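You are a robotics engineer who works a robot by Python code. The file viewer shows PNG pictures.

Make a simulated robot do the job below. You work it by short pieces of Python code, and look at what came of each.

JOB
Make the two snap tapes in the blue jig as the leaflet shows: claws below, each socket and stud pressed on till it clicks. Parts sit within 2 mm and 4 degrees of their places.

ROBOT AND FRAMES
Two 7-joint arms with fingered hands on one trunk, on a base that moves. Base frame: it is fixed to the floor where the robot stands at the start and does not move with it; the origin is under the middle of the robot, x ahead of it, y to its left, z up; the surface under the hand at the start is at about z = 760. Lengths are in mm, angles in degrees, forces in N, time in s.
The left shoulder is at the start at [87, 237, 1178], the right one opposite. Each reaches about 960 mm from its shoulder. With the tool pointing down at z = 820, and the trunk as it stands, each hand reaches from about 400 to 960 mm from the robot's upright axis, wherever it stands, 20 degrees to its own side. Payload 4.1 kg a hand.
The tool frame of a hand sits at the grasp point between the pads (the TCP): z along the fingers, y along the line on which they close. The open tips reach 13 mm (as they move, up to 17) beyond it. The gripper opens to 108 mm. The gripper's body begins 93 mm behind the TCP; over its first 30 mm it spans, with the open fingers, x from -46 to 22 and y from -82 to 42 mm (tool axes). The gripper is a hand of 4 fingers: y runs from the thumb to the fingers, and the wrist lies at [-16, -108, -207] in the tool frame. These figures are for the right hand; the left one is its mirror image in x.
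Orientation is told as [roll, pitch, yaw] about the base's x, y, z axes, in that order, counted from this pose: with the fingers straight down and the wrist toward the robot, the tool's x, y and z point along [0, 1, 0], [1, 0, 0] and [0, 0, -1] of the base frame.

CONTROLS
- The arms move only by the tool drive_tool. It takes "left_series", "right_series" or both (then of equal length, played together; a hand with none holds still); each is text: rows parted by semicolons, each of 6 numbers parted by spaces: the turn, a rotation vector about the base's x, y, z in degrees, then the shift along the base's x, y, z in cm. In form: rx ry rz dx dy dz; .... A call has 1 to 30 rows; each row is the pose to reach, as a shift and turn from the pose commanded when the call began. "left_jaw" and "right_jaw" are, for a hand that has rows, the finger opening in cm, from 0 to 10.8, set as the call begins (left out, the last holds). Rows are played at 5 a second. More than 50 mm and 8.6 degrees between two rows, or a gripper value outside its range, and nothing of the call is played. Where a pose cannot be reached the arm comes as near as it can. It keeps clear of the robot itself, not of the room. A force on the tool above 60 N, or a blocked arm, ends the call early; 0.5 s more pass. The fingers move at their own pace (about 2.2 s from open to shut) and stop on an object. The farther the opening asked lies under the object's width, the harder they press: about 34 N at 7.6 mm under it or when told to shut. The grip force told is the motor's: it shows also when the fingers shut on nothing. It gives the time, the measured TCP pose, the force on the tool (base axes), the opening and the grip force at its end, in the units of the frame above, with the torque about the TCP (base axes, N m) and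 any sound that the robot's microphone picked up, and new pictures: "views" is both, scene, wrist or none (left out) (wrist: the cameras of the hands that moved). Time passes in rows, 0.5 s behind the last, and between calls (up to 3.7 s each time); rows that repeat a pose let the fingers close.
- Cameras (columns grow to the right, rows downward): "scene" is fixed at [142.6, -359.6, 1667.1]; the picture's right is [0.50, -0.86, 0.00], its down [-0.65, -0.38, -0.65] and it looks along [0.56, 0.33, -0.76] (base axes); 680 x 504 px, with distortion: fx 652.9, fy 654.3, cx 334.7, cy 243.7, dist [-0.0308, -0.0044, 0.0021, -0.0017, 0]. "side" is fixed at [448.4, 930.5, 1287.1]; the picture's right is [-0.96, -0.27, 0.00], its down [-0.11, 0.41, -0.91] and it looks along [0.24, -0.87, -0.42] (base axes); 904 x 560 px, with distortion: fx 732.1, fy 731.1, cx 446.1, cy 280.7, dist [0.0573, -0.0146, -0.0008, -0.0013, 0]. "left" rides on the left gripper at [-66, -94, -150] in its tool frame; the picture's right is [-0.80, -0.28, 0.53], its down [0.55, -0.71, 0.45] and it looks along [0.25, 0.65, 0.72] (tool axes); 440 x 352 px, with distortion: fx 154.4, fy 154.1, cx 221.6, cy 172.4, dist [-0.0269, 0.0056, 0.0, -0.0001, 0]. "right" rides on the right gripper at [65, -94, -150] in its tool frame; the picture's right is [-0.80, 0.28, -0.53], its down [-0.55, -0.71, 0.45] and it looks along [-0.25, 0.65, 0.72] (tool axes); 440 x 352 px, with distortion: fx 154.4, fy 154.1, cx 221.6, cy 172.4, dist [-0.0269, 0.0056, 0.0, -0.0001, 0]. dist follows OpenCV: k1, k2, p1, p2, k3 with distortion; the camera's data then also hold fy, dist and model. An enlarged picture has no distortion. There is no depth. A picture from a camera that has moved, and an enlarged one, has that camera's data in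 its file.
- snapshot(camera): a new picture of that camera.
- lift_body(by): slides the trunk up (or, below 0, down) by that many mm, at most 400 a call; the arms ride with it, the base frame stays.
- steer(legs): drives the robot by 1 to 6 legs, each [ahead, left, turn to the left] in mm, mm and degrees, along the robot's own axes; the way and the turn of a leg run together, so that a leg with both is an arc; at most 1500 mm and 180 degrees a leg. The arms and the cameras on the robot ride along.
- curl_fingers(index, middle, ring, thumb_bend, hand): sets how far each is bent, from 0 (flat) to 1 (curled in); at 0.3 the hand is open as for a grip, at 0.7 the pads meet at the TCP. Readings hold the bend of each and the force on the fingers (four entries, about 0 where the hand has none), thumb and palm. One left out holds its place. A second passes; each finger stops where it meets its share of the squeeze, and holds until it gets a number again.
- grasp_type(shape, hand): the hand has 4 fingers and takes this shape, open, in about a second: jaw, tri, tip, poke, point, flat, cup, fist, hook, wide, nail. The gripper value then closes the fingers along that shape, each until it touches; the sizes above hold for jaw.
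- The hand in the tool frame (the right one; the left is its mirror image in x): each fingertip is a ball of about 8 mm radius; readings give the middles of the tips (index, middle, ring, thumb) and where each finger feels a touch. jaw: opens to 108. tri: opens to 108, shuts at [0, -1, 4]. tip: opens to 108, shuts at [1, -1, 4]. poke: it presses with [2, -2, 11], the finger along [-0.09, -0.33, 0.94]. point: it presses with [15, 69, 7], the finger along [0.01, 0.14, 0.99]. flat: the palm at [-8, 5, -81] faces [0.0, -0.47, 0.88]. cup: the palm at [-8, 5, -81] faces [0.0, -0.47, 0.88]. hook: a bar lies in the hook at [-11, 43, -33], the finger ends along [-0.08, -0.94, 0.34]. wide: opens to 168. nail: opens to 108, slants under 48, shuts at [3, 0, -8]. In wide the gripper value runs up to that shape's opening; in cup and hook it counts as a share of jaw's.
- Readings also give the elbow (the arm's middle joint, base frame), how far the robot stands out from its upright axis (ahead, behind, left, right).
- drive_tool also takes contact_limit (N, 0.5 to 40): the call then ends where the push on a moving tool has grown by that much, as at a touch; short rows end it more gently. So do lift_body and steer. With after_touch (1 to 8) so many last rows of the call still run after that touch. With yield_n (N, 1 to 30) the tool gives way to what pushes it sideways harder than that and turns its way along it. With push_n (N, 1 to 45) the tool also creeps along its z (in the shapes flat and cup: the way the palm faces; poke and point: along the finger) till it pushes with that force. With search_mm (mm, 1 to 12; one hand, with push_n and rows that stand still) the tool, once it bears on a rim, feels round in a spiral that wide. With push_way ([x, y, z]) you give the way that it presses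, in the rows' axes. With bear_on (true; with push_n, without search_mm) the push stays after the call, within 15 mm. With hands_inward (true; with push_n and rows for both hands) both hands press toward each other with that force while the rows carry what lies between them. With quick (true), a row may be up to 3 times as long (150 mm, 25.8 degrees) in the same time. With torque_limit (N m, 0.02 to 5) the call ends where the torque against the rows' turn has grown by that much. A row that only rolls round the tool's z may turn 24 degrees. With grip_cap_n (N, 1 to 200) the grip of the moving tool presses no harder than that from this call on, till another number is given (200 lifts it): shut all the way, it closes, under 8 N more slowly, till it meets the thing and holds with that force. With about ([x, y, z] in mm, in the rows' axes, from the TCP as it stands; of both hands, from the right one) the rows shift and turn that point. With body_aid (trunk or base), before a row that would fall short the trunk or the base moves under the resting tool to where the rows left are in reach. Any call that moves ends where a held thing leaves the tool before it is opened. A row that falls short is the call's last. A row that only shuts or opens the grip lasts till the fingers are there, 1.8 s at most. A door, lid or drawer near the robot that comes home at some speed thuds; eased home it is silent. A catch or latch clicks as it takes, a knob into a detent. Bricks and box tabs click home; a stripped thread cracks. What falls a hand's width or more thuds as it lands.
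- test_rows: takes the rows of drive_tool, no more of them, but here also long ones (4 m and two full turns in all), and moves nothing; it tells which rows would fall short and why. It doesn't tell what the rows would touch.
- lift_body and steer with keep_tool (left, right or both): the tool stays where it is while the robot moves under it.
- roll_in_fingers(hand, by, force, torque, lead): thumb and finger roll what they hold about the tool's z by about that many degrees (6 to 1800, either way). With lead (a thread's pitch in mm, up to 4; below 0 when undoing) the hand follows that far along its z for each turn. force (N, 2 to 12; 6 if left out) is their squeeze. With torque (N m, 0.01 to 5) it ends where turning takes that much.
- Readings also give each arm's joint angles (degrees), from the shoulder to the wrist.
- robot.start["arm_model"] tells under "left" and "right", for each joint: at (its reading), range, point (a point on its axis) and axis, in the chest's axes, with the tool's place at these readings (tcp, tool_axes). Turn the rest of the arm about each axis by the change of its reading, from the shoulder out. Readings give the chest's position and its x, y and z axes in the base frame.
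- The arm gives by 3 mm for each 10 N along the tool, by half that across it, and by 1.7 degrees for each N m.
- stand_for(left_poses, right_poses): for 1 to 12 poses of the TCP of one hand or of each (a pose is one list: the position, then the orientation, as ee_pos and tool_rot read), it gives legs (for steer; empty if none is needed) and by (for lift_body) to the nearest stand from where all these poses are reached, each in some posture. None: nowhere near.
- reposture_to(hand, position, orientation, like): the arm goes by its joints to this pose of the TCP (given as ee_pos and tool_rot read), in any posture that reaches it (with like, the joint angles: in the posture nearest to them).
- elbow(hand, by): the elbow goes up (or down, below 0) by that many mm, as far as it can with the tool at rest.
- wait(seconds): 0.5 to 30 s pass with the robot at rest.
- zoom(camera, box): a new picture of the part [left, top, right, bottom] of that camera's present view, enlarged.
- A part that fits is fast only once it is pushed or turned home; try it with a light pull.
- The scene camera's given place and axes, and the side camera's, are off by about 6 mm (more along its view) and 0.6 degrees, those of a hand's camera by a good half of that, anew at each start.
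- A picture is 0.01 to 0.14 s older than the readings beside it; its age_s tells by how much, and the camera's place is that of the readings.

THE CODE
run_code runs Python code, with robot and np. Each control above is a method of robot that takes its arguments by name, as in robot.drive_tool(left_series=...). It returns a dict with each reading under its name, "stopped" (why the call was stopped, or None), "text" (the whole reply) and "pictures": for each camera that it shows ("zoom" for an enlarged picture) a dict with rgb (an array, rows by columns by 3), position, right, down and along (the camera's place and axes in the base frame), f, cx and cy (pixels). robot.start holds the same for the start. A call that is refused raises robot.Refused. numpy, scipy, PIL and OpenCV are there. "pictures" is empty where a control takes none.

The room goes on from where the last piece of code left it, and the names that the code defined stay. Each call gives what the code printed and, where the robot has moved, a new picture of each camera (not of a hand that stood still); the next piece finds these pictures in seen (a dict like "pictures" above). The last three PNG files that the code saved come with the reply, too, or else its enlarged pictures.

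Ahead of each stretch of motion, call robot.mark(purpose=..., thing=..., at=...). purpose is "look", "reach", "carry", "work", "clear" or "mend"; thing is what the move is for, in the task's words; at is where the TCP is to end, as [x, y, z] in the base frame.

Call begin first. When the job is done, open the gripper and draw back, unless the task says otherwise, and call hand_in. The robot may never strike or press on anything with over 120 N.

Request:
begin()

```text
The code runs in /workdir/runs/start0.
t: 0.0
left_ee_pos: [556.3, 133.4, 1010.8]
left_tool_rot: [0.0, 0.1, 0.0]
left_ft_force: [-0.4, 0.6, 0.0]
left_wrist_torque: [-0.01, -0.02, 0.01]
left_gripper_width: 107.6
left_finger_force: 0.1
left_shape: jaw
left_bend: [0.3, 0.3, 0.3, 0.3]
left_finger forces: [0.0, 0.0, 0.0, 0.0, 0.0, 0.0]
left_fingertips: [[-9.1, 59.9, 4.0], [9.8, 62.6, 4.0], [28.0, 62.4, 0.1], [7.7, -61.1, 1.0]]
left_joint angles: [51.5, 40.4, -39.3, 137.1, 41.3, -115.5, 74.3]
left_elbow: [381.6, 423.4, 1020.6]
right_ee_pos: [498.3, -379.0, 998.3]
right_tool_rot: [-0.1, 0.1, 0.0]
right_ft_force: [0.0, 0.6, -0.7]
right_wrist_torque: [0.02, -0.01, -0.02]
right_gripper_width: 107.6
right_finger_force: 0.2
right_shape: jaw
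right_bend: [0.3, 0.3, 0.3, 0.3]
right_finger forces: [0.1, 0.0, 0.1, 0.1, 0.0, 0.1]
right_fingertips: [[9.1, 61.1, 4.1], [-9.9, 62.2, 3.5], [-28.0, 61.5, -0.1], [-6.4, -61.3, 2.4]]
right_joint angles: [16.2, 53.8, 5.6, 142.1, 52.1, -106.2, 42.2]
right_elbow: [195.8, -546.5, 969.1]
trunk travel left (down, up): [-677.0, 263.0]
robot x, y, heading: [-0.3, -0.4, -0.0]
stands out: [637.0, 289.0, 503.0, 629.0]
chest position: [2.5, -1.0, 1170.9]
chest axes: [[1.0, 0.0, -0.0034], [0.0, 1.0, 0.0008], [0.0034, -0.0008, 1.0]]
at 0 s; pictures: scene, right, left, side
```

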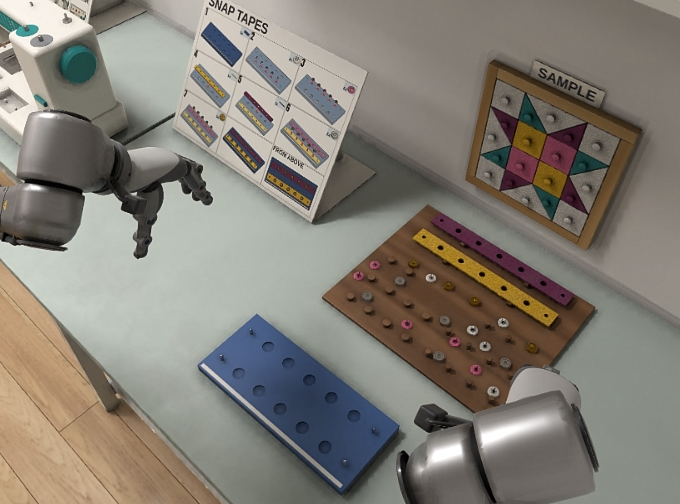

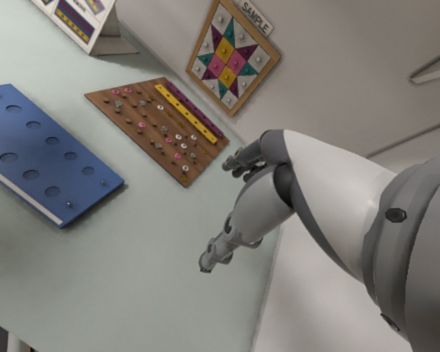

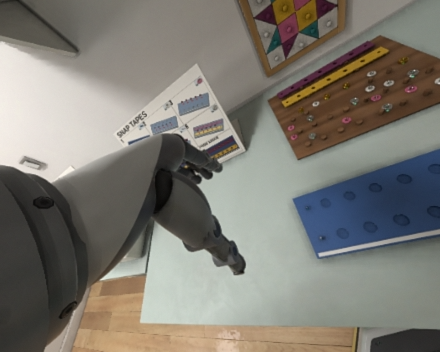

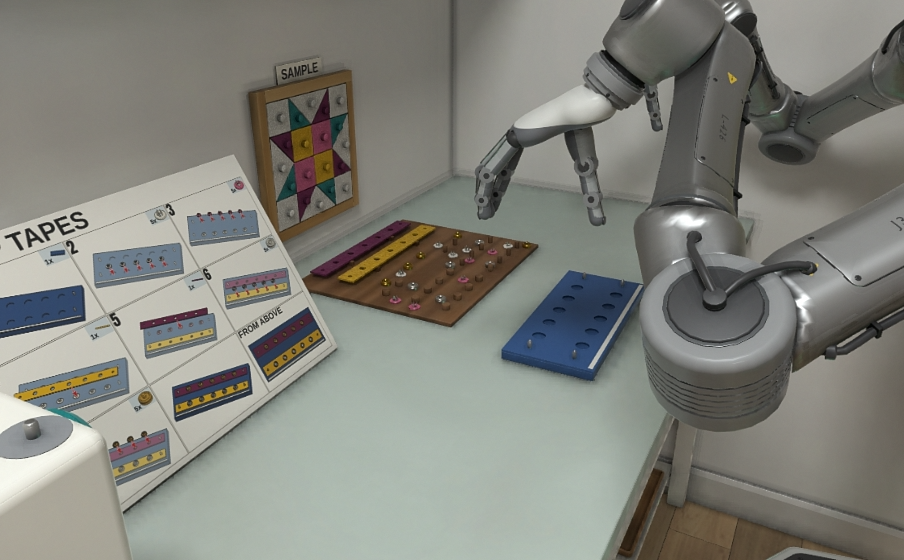

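```python
from PIL import Image
import cv2
print(robot.start.keys())
print({k:(v if k!='rgb' else v.shape) for k,v in robot.start['pictures']['scene'].items()})
def Z(cam,box,name=None):
    r=robot.zoom(camera=cam,box=box)
    p=r['pictures']['zoom']
    if name: Image.fromarray(p['rgb']).save(name)
    return p
a=Z('scene',[170,0,370,225],'z1.png')
print({k:(v if k!='rgb' else v.shape) for k,v in a.items()})
b=Z('side',[0,150,340,510],'z2.png')
c=Z('scene',[320,200,600,420],'z3.png')
```

```text
dict_keys(['stopped', 'text', 't', 'left_ee_pos', 'left_tool_rot', 'left_ft_force', 'left_wrist_torque', 'left_gripper_width', 'left_finger_force', 'left_shape', 'left_bend', 'left_finger forces', 'left_fingertips', 'left_joint angles', 'left_elbow', 'right_ee_pos', 'right_tool_rot', 'right_ft_force', 'right_wrist_torque', 'right_gripper_width', 'right_finger_force', 'right_shape', 'right_bend', 'right_finger forces', 'right_fingertips', 'right_joint angles', 'right_elbow', 'trunk travel left (down, up)', 'robot x, y, heading', 'stands out', 'chest position', 'chest axes', 'pictures', 'arm_model'])
{'position': array([ 142.6, -359.6, 1667.1]), 'right': array([ 0.5048, -0.8633,  0.    ]), 'down': array([-0.6526, -0.3816, -0.6545]), 'along': array([ 0.565 ,  0.3304, -0.756 ]), 'f': 652.9, 'cx': 334.7, 'cy': 243.7, 'fy': 654.3, 'dist': array([-0.0308, -0.0044,  0.0021, -0.0017,  0.    ]), 'model': 'radial', 'age_s': 0.117, 'rgb': (504, 680, 3)}
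{'position': array([ 142.6, -359.6, 1667.1]), 'right': array([ 0.5048, -0.8633,  0.    ]), 'down': array([-0.6526, -0.3816, -0.6545]), 'along': array([ 0.565 ,  0.3304, -0.756 ]), 'f': 1460.4, 'cx': 485.3, 'cy': 548.4, 'age_s': 0.117, 'rgb': (507, 680, 3)}
at 0 s; pictures: z1.png, z2.png, z3.png
```

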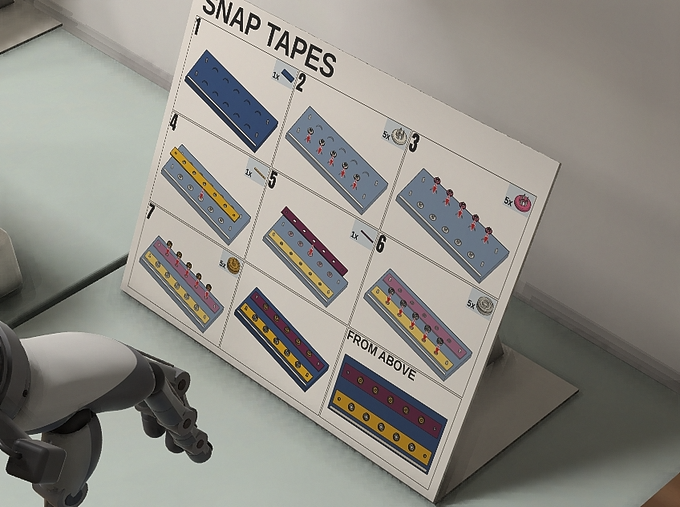

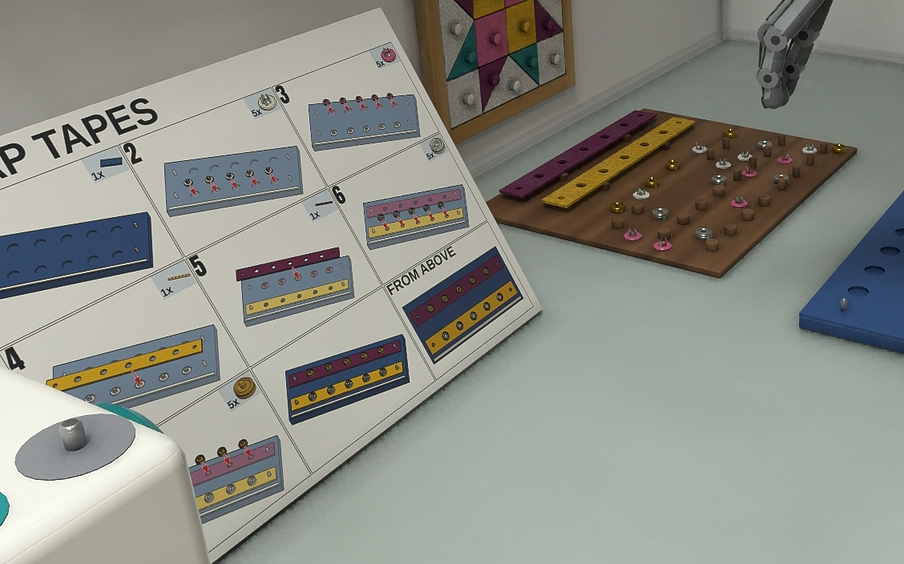

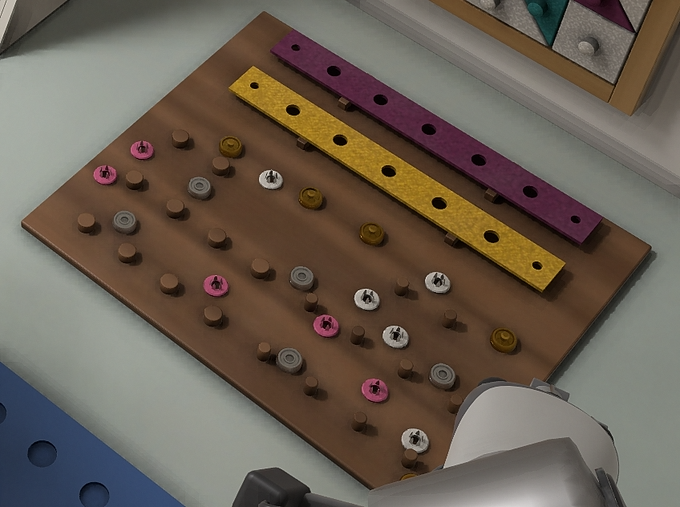

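```python
a=Z('scene',[235,25,325,115],'z1.png')
b=Z('scene',[285,55,375,145],'z2.png')
c=Z('scene',[255,120,345,215],'z3.png')
```

```text
at 0 s; pictures: z1.png, z2.png, z3.png
```

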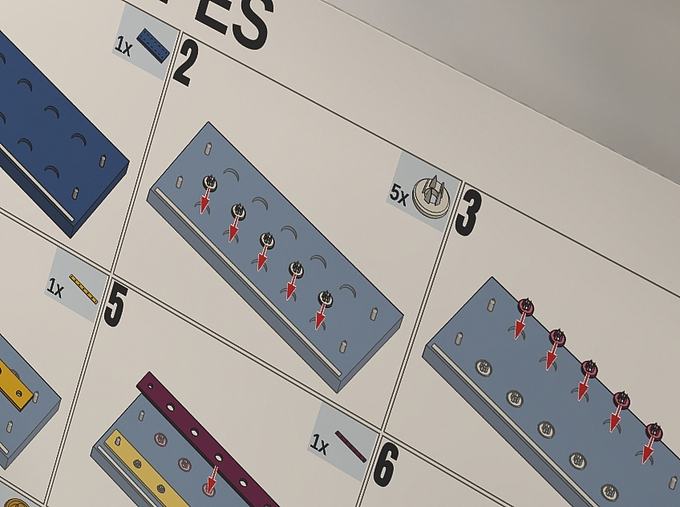

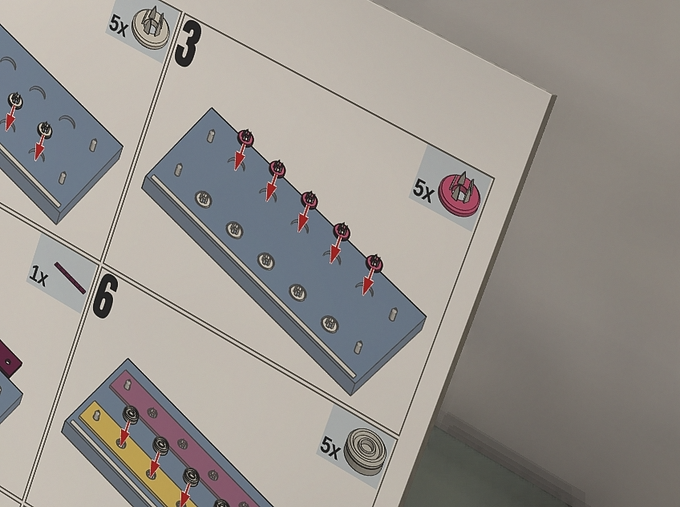

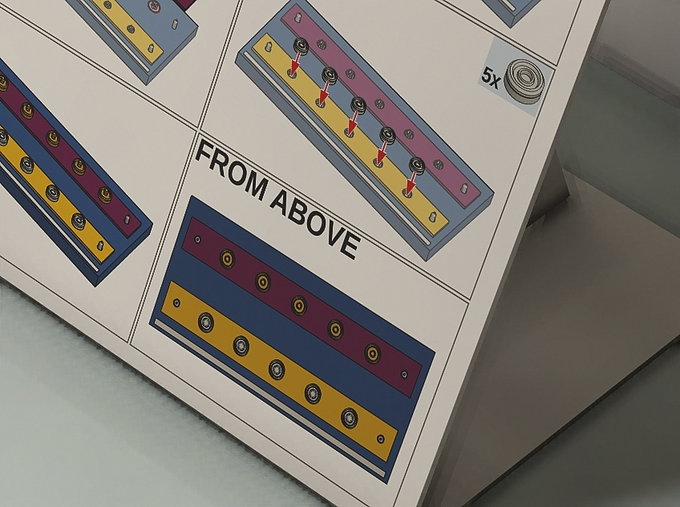

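```python
a=Z('scene',[175,55,285,175],'z1.png')
b=Z('side',[130,170,290,310],'z2.png')
c=Z('side',[160,270,340,430],'z3.png')
```

```text
at 0 s; pictures: z1.png, z2.png, z3.png
```

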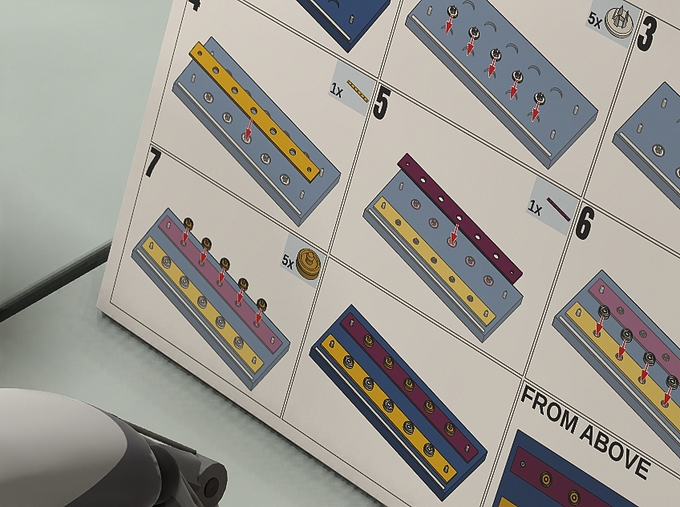

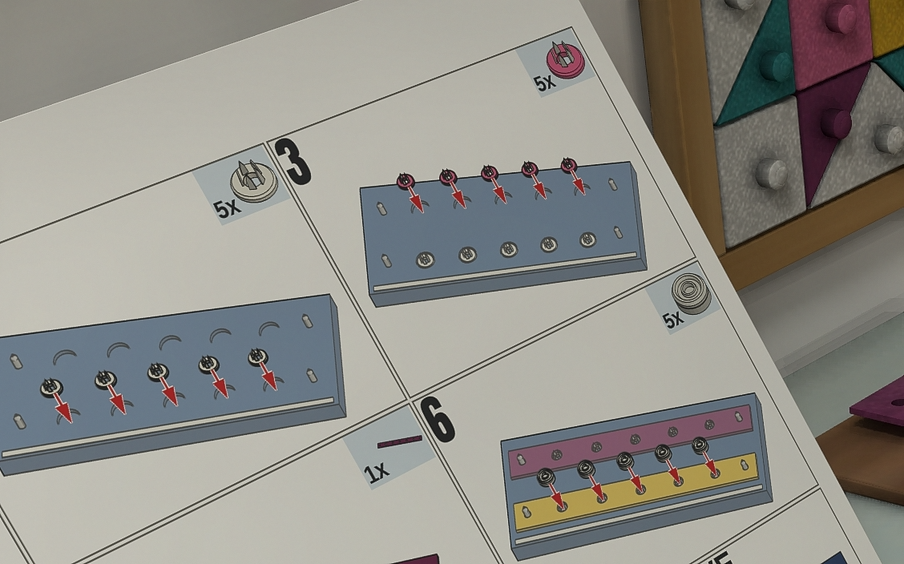

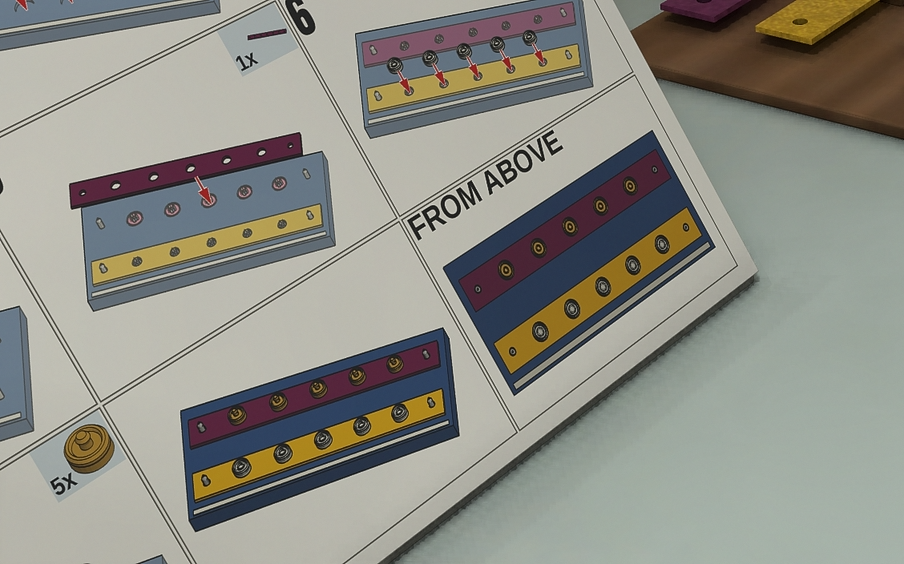

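```python
a=Z('scene',[190,305,410,500],'z1.png')
b=Z('side',[300,205,550,335],'z2.png')
c=Z('side',[490,260,660,390],'z3.png')
```

```text
at 0 s; pictures: z1.png, z2.png, z3.png
```

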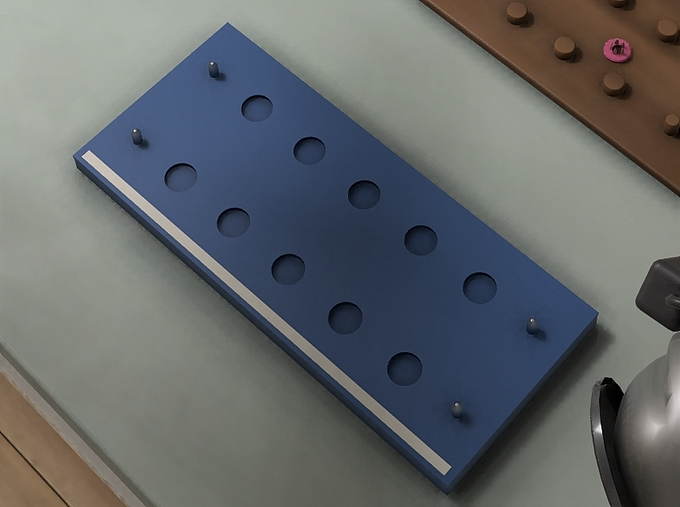

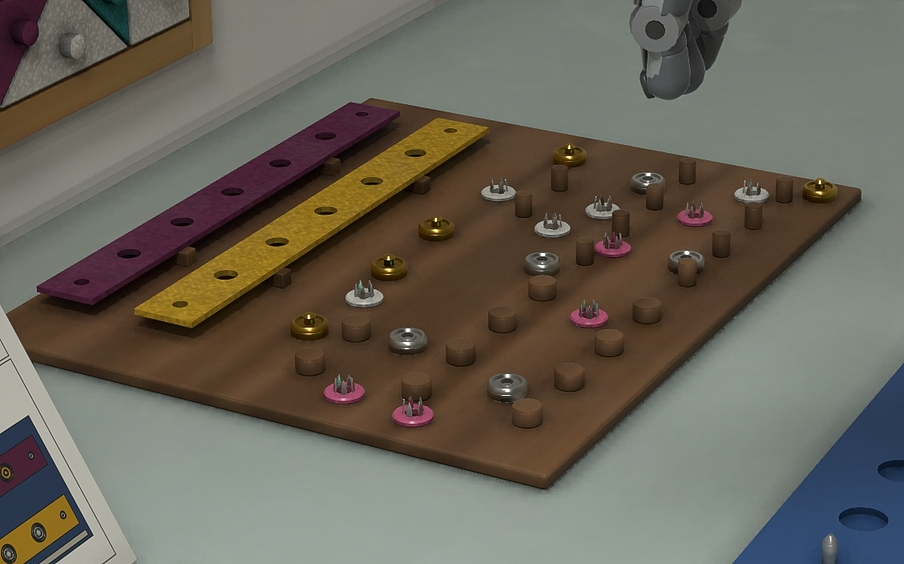

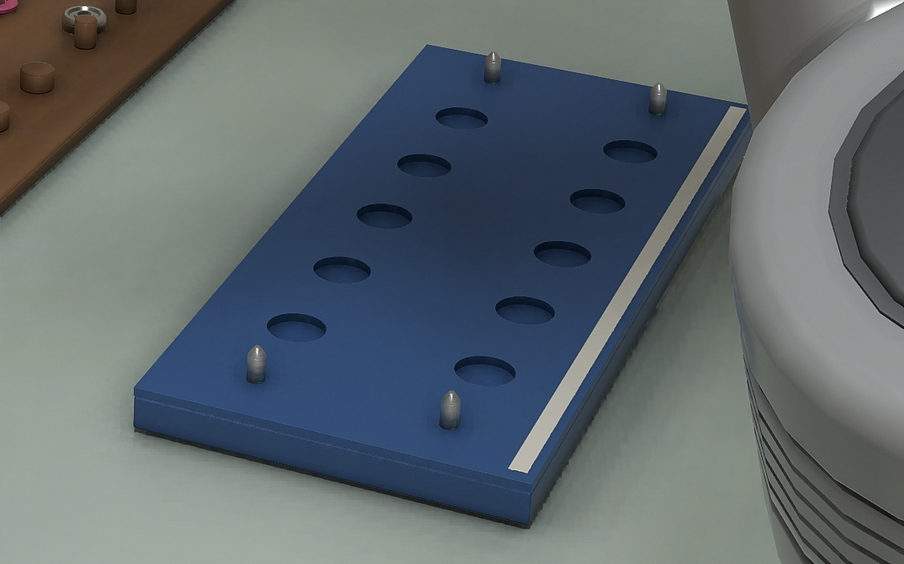

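```python
a=Z('scene',[345,245,458,330],'z1.png')
b=Z('scene',[425,295,545,405],'z2.png')
c=Z('side',[365,230,515,320],'z3.png')
```

```text
at 0 s; pictures: z1.png, z2.png, z3.png
```

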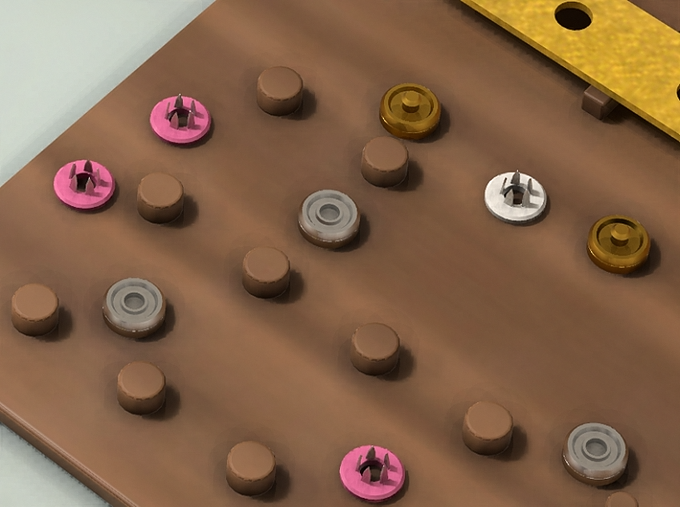

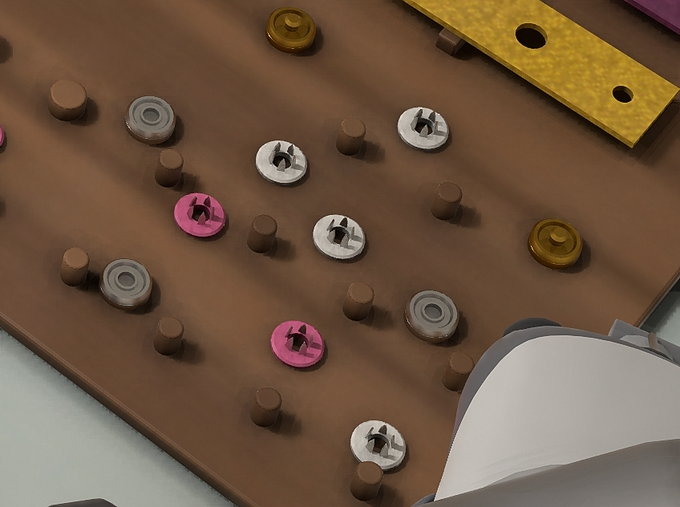

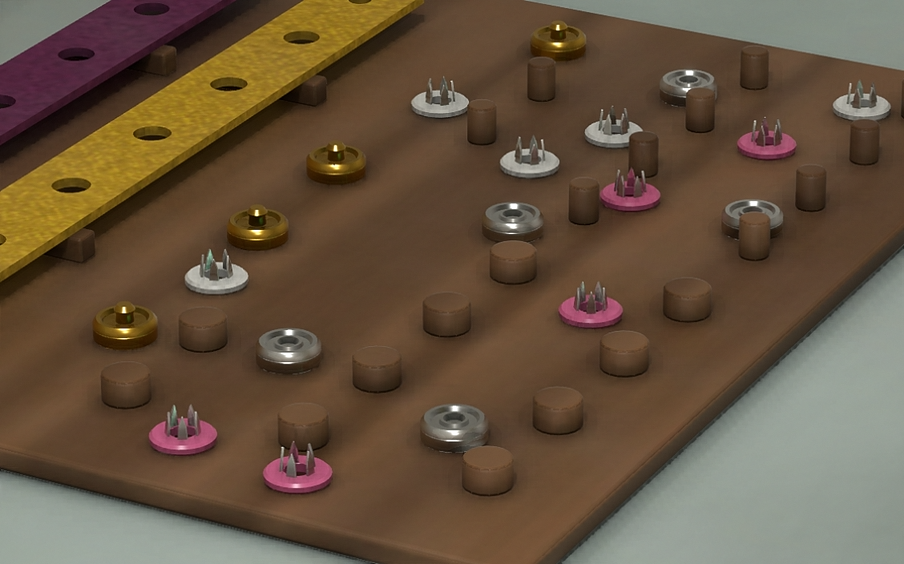

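```python
import time
print(robot.start['arm_model'])
for c in ['left','right','side']:
    print(c,{k:(v if k!='rgb' else v.shape) for k,v in robot.start['pictures'][c].items()})
a=Z('right',[0,70,140,235],'z1.png')
b=Z('right',[80,70,235,195],'z2.png')
c=Z('left',[260,30,440,170],'z3.png')
for p in (a,b,c): print({k:(v if k!='rgb' else v.shape) for k,v in p.items()})
```

```text
{'left': {'at': [51.51, 40.39, -39.26, 137.06, 41.32, -115.53, 74.29], 'range': [[-66.0, 170.0], [-23.0, 147.0], [-147.0, 147.0], [2.0, 144.0], [-164.0, 164.0], [-115.0, 115.0], [-172.0, 172.0]], 'point': [[66.0, 166.6, 0.4], [83.0, 237.8, 8.2], [165.8, 300.4, -40.9], [380.4, 424.8, -147.4], [404.4, 328.9, -98.6], [439.2, 151.7, 49.8], [472.6, 151.6, 6.0]], 'axis': [[0.001, -0.9556, -0.2947], [0.6199, -0.2307, 0.75], [-0.7209, -0.5451, 0.4281], [-0.1522, -0.4781, -0.865], [0.067, 0.8682, -0.4916], [-0.7654, -0.2714, -0.5835], [-0.6064, 0.0006, 0.7952]], 'slides': [False, False, False, False, False, False, False], 'tcp': [548.7, 135.3, -156.6], 'tool_axes': [[-0.0001, 1.0, -0.0009], [1.0, 0.0001, 0.0058], [0.0058, -0.0009, -1.0]]}, 'right': {'at': [16.23, 53.83, 5.59, 142.13, 52.15, -106.18, 42.16], 'range': [[-66.0, 170.0], [-23.0, 147.0], [-147.0, 147.0], [2.0, 144.0], [-164.0, 164.0], [-115.0, 115.0], [-172.0, 172.0]], 'point': [[66.0, -164.7, 0.7], [72.1, -238.0, 1.6], [98.1, -329.7, -62.5], [188.3, -542.9, -201.3], [258.0, -489.6, -134.5], [382.0, -393.0, 38.5], [415.3, -393.1, -5.2]], 'axis': [[-0.001, -0.9551, 0.2963], [-0.9592, -0.0828, -0.2702], [0.2262, -0.7983, -0.5582], [-0.262, -0.6018, 0.7544], [0.3973, 0.6452, 0.6526], [0.5336, -0.741, 0.4077], [0.6063, -0.0008, -0.7952]], 'slides': [False, False, False, False, False, False, False], 'tcp': [491.4, -377.1, -167.8], 'tool_axes': [[0.0001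, 1.0, -0.0009], [1.0, -0.0001, 0.0057], [0.0057, -0.0009, -1.0]]}}
left {'position': array([ 462.8,   67.2, 1160.9]), 'right': array([-0.2828, -0.797 , -0.5336]), 'down': array([-0.7073,  0.5491, -0.4453]), 'along': array([ 0.6479,  0.2515, -0.719 ]), 'f': 154.4, 'cx': 221.6, 'cy': 172.4, 'fy': 154.1, 'dist': array([-0.0269,  0.0056,  0.    , -0.0001,  0.    ]), 'model': 'radial', 'age_s': 0.113, 'rgb': (352, 440, 3)}
right {'position': array([ 404.6, -314.1, 1149.4]), 'right': array([ 0.2823, -0.7984,  0.5318]), 'down': array([-0.7062, -0.5481, -0.448 ]), 'along': array([ 0.6492, -0.2492, -0.7186]), 'f': 154.4, 'cx': 221.6, 'cy': 172.4, 'fy': 154.1, 'dist': array([-0.0269,  0.0056,  0.    , -0.0001,  0.    ]), 'model': 'radial', 'age_s': 0.124, 'rgb': (352, 440, 3)}
side {'position': array([ 448.4,  930.5, 1287.1]), 'right': array([-0.9636, -0.2674,  0.    ]), 'down': array([-0.1126,  0.4058, -0.907 ]), 'along': array([ 0.2425, -0.874 , -0.4212]), 'f': 732.1, 'cx': 446.1, 'cy': 280.7, 'fy': 731.1, 'dist': array([ 0.0573, -0.0146, -0.0008, -0.0013,  0.    ]), 'model': 'radial', 'age_s': 0.101, 'rgb': (560, 904, 3)}
{'position': array([ 404.6, -314.1, 1149.4]), 'right': array([ 0.2823, -0.7984,  0.5318]), 'down': array([-0.7062, -0.5481, -0.448 ]), 'along': array([ 0.6492, -0.2492, -0.7186]), 'f': 317.2, 'cx': 480.3, 'cy': 217.5, 'age_s': 0.124, 'rgb': (351, 440, 3)}
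{'position': array([ 404.6, -314.1, 1149.4]), 'right': array([ 0.2823, -0.7984,  0.5318]), 'down': array([-0.7062, -0.5481, -0.448 ]), 'along': array([ 0.6492, -0.2492, -0.7186]), 'f': 421.5, 'cx': 399.8, 'cy': 287.5, 'age_s': 0.124, 'rgb': (351, 440, 3)}
{'position': array([ 462.8,   67.2, 1160.9]), 'right': array([-0.2828, -0.797 , -0.5336]), 'down': array([-0.7073,  0.5491, -0.4453]), 'along': array([ 0.6479,  0.2515, -0.719 ]), 'f': 362.6, 'cx': -90.4, 'cy': 350.8, 'age_s': 0.113, 'rgb': (351, 440, 3)}
at 0 s; pictures: z1.png, z2.png, z3.png
```

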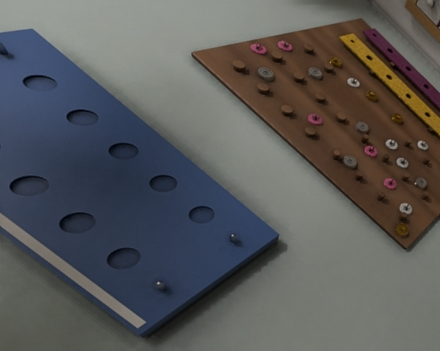

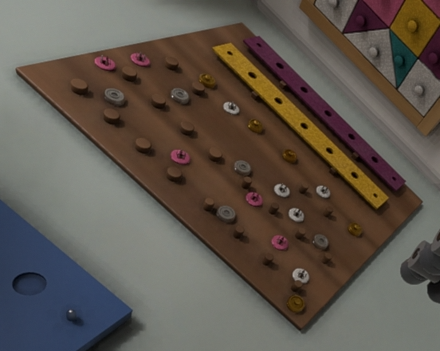

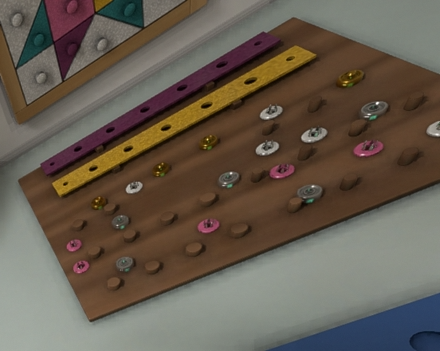

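```python
from scipy.spatial.transform import Rotation as Rot
from scipy.optimize import least_squares
np.set_printoptions(precision=2,suppress=True,linewidth=160)
def camR(p):
    R=np.array([p['right'],p['down'],p['along']],float)
    u,s,vt=np.linalg.svd(R); return u@vt
def proj(p,X):
    X=np.atleast_2d(np.array(X,float)); q=(X-p['position'])@camR(p).T
    x=q[:,0]/q[:,2]; y=q[:,1]/q[:,2]
    if 'dist' in p and p['dist'] is not None:
        k1,k2,p1,p2,k3=p['dist']; r2=x*x+y*y; c=1+k1*r2+k2*r2**2+k3*r2**3
        x,y=x*c+2*p1*x*y+p2*(r2+2*x*x), y*c+p1*(r2+2*y*y)+2*p2*x*y
    return np.stack([p['f']*x+p['cx'],p.get('fy',p['f'])*y+p['cy']],1)
def ray(p,uv):
    uv=np.atleast_2d(np.array(uv,float))
    if 'dist' in p and p['dist'] is not None:
        K=np.array([[p['f'],0,p['cx']],[0,p.get('fy',p['f']),p['cy']],[0,0,1]])
        n=cv2.undistortPoints(uv.reshape(-1,1,2),K,np.array(p['dist'])).reshape(-1,2)
    else: n=(uv-[p['cx'],p['cy']])/p['f']
    d=np.c_[n,np.ones(len(n))]@camR(p)
    return d/np.linalg.norm(d,axis=1)[:,None]
def onz(p,uv,z):
    d=ray(p,uv); t=(z-p['position'][2])/d[:,2]
    return p['position']+d*t[:,None]
def tri(obs):
    A=np.zeros((3,3));b=np.zeros(3)
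    for p,uv in obs:
        d=ray(p,uv)[0]; M=np.eye(3)-np.outer(d,d); A+=M; b+=M@p['position']
    X=np.linalg.solve(A,b)
    return X,[float(np.linalg.norm(np.cross(X-p['position'],ray(p,uv)[0]))) for p,uv in obs]
sj=Z('scene',[190,305,410,500]); dj=Z('side',[490,260,660,390]); st=Z('scene',[320,200,600,420]); dt=Z('side',[300,205,550,335])
J={'c_fl':((74,156),(532,484)),'c_bl':((229,22),(134,388)),'c_br':((598,313),(428,44)),
'f0':((180,177),(485,371)),'f4':((405,368),(630,152)),'b0':((257,108),(296,327)),'b4':((480,288),(462,118)),
'pin_fl':((136,129),(451,391)),'pin_bl':((213,62),(257,346)),'pin_br':((533,319),(493,52)),'pin_fr':((457,402),(659,83))}
for k,(a,b) in J.items(): print(k,*tri([(sj,a),(dj,b)]))
T={'t_fl':((21,224),(547,483)),'t_br':((652,245),(371,98)),'y0':((254,86),(180,304)),'y6':((537,266),(451,130)),'p0':((295,48),(82,282)),'p6':((575,219),(362,114)),
'pink0':((105,175),(413,414)),'pink1':((142,150),(344,392)),'post':((86,220),(527,405)),'postb':((450,315),(559,169)),'gold':((504,339),(569,153))}
for k,(a,b) in T.items(): print(k,*tri([(st,a),(dt,b)]))
```

```text
c_fl [483.79  88.35 775.4 ] [1.791205256901218, 1.791205256901332]
c_bl [611.15  63.65 775.18] [1.6798120592870585, 1.679812059287012]
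c_br [ 552.65 -228.29  776.27] [1.29174713261014, 1.2917471326101269]
f0 [504.29  24.76 776.07] [1.5421889060410108, 1.5421889060411111]
f4 [ 470.05 -151.24  776.06] [1.7568561070830135, 1.7568561070829463]
b0 [567.16  12.07 775.98] [1.3830449039961967, 1.38304490399621]
b4 [ 532.33 -163.78  776.13] [1.4391773303935738, 1.4391773303934787]
pin_fl [512.15  61.31 788.21] [1.8382179628470663, 1.8382179628470752]
pin_bl [574.74  49.02 788.03] [1.7091387158891453, 1.7091387158893314]
pin_br [ 525.61 -200.64  788.17] [1.5522936562581342, 1.552293656258016]
pin_fr [ 463.04 -187.79  788.62] [1.8931834209549288, 1.893183420954695]
t_fl [701.29  -7.13 762.66] [1.2774835099826374, 1.2774835099826836]
t_br [ 916.45 -418.56  766.38] [1.3811925624719548, 1.3811925624718435]
y0 [ 902.37 -102.61  777.3 ] [0.401569846593373, 0.40156984659333245]
y6 [ 847.62 -351.72  777.81] [0.640782267211896, 0.6407822672119091]
p0 [ 956.55 -113.72  777.23] [0.43227595773800054, 0.43227595773810623]
p6 [ 902.04 -362.47  777.83] [0.7879499678151918, 0.7879499678152462]
pink0 [769.93 -40.88 768.65] [0.7676204165423575, 0.7676204165425115]
pink1 [805.86 -53.64 768.42] [0.830363549419234, 0.8303635494189792]
post [721.79 -51.23 774.49] [0.8527046992832403, 0.8527046992834648]
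postb [ 776.85 -312.46  777.68] [0.6357064732463062, 0.6357064732463923]
gold [ 781.63 -351.51  771.41] [0.5958766696862566, 0.5958766696864158]
at 0 s; pictures: 021_zoom.png, 022_zoom.png, 023_zoom.png
```

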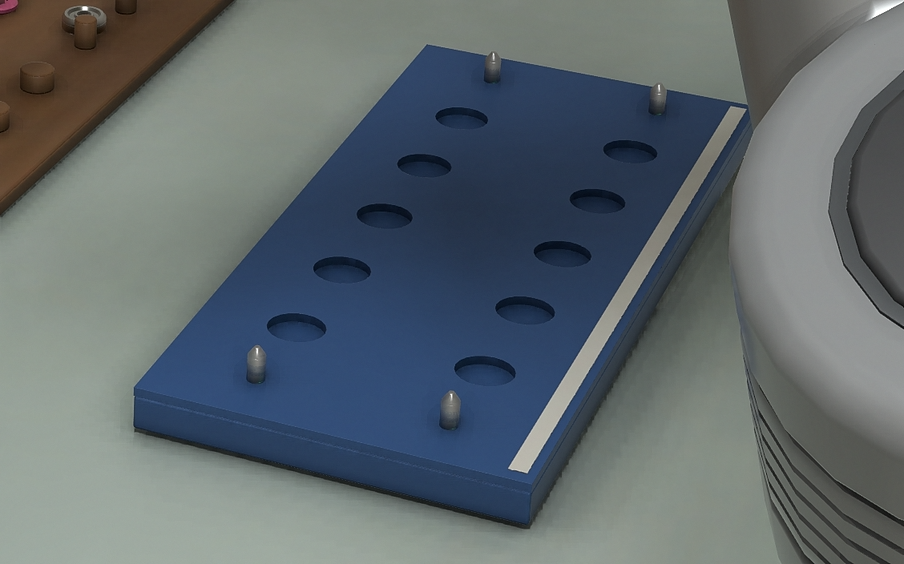

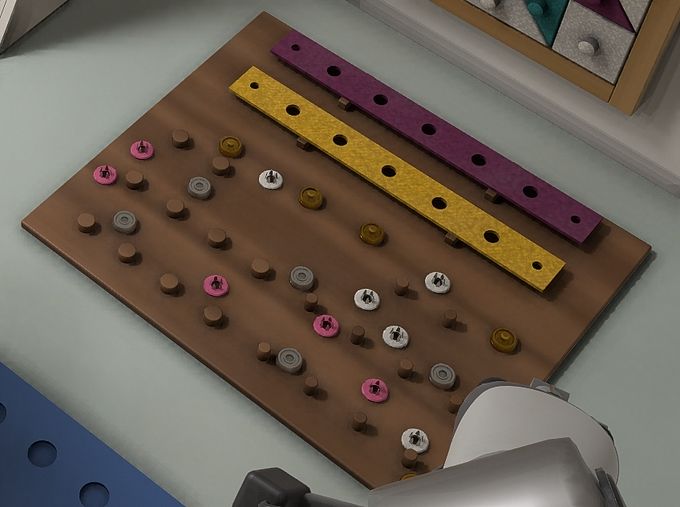

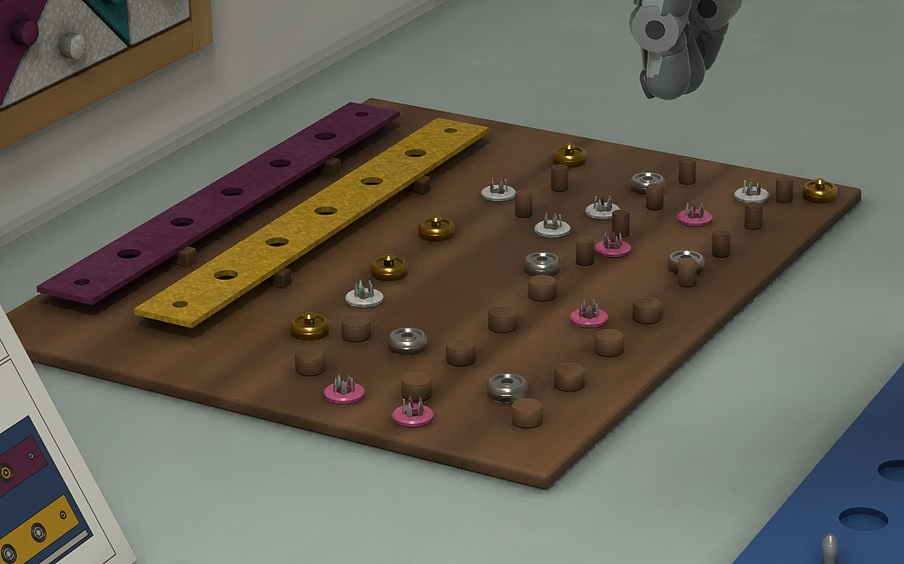

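```python
import pickle, copy
SZ={'scene':(680,504),'side':(904,560),'left':(440,352),'right':(440,352)}
def tiles(cam,base,pts,zf=6,margin=4):
    uv=proj(base,pts); W,H=SZ[cam]
    l,t=np.maximum(uv.min(0)-margin,0); r,b=np.minimum(uv.max(0)+margin,[W,H])
    w,h=W/zf,H/zf; out=[]
    nx=int(np.ceil((r-l)/(w*0.88))); ny=int(np.ceil((b-t)/(h*0.88)))
    for i in range(nx):
        for j in range(ny):
            cx=l+(i+.5)*(r-l)/nx; cy=t+(j+.5)*(b-t)/ny
            x0=min(max(cx-w/2,0),W-w); y0=min(max(cy-h/2,0),H-h)
            out.append(Z(cam,[int(x0),int(y0),int(x0+w),int(y0+h)]))
    return out
def rect(tl,z,org,ang,size,s=4,fix=None):
    # top view: picture up = direction ang (deg from +x), right = ang-90 ; org = centre
    W,H=int(size[0]*s),int(size[1]*s)
    a=np.radians(ang); up=np.array([np.cos(a),np.sin(a),0]); rt=np.array([np.sin(a),-np.cos(a),0])
    u,v=np.meshgrid((np.arange(W)-W/2)/s,(np.arange(H)-H/2)/s)
    X=np.array([org[0],org[1],z])+u.reshape(-1,1)*rt-v.reshape(-1,1)*up
    img=np.zeros((H,W,3),np.uint8); best=np.zeros((H,W))
    for p in tl:
        q=fix(p) if fix else p
        uv=proj(q,X).reshape(H,W,2).astype(np.float32); h,w=p['rgb'].shape[:2]
        m=np.minimum(np.minimum(uv[...,0],w-1-uv[...,0]),np.minimum(uv[...,1],h-1-uv[...,1]))
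        im=cv2.remap(p['rgb'],uv[...,0],uv[...,1],cv2.INTER_CUBIC)
        k=m>best; img[k]=im[k]; best[k]=m[k]
    def back(px):
        px=np.atleast_2d(np.array(px,float))
        return np.array([org[0],org[1],z])+(px[:,:1]-W/2)/s*rt-(px[:,1:]-H/2)/s*up
    return img,back
P0=robot.start['pictures']
jigc=np.array([[484,88,776],[611,64,776],[553,-228,776],[425,-204,776]])
trayc=np.array([[701,-7,766],[990,-75,766],[916,-418,766],[627,-355,766]])
TJ={c:tiles(c,P0[c],jigc) for c in SZ}
TT={c:tiles(c,P0[c],trayc) for c in SZ}
print({c:(len(TJ[c]),len(TT[c])) for c in SZ})
ims=[rect(TJ[c],776,(518.5,-69.5),-11.1,(320,150),s=3)[0] for c in SZ]
Image.fromarray(np.vstack([np.hstack(ims[:2]),np.hstack(ims[2:])])).save('z1.png')
Image.fromarray(rect(TT['scene'],769,(810,-212),-12.4,(380,320),s=4)[0]).save('z2.png')
Image.fromarray(rect(TT['right'],769,(810,-212),-12.4,(380,320),s=4)[0]).save('z3.png')
```

```text
{'scene': (9, 12), 'side': (4, 4), 'left': (9, 9), 'right': (6, 9)}
at 0 s; pictures: z1.png, z2.png, z3.png
```

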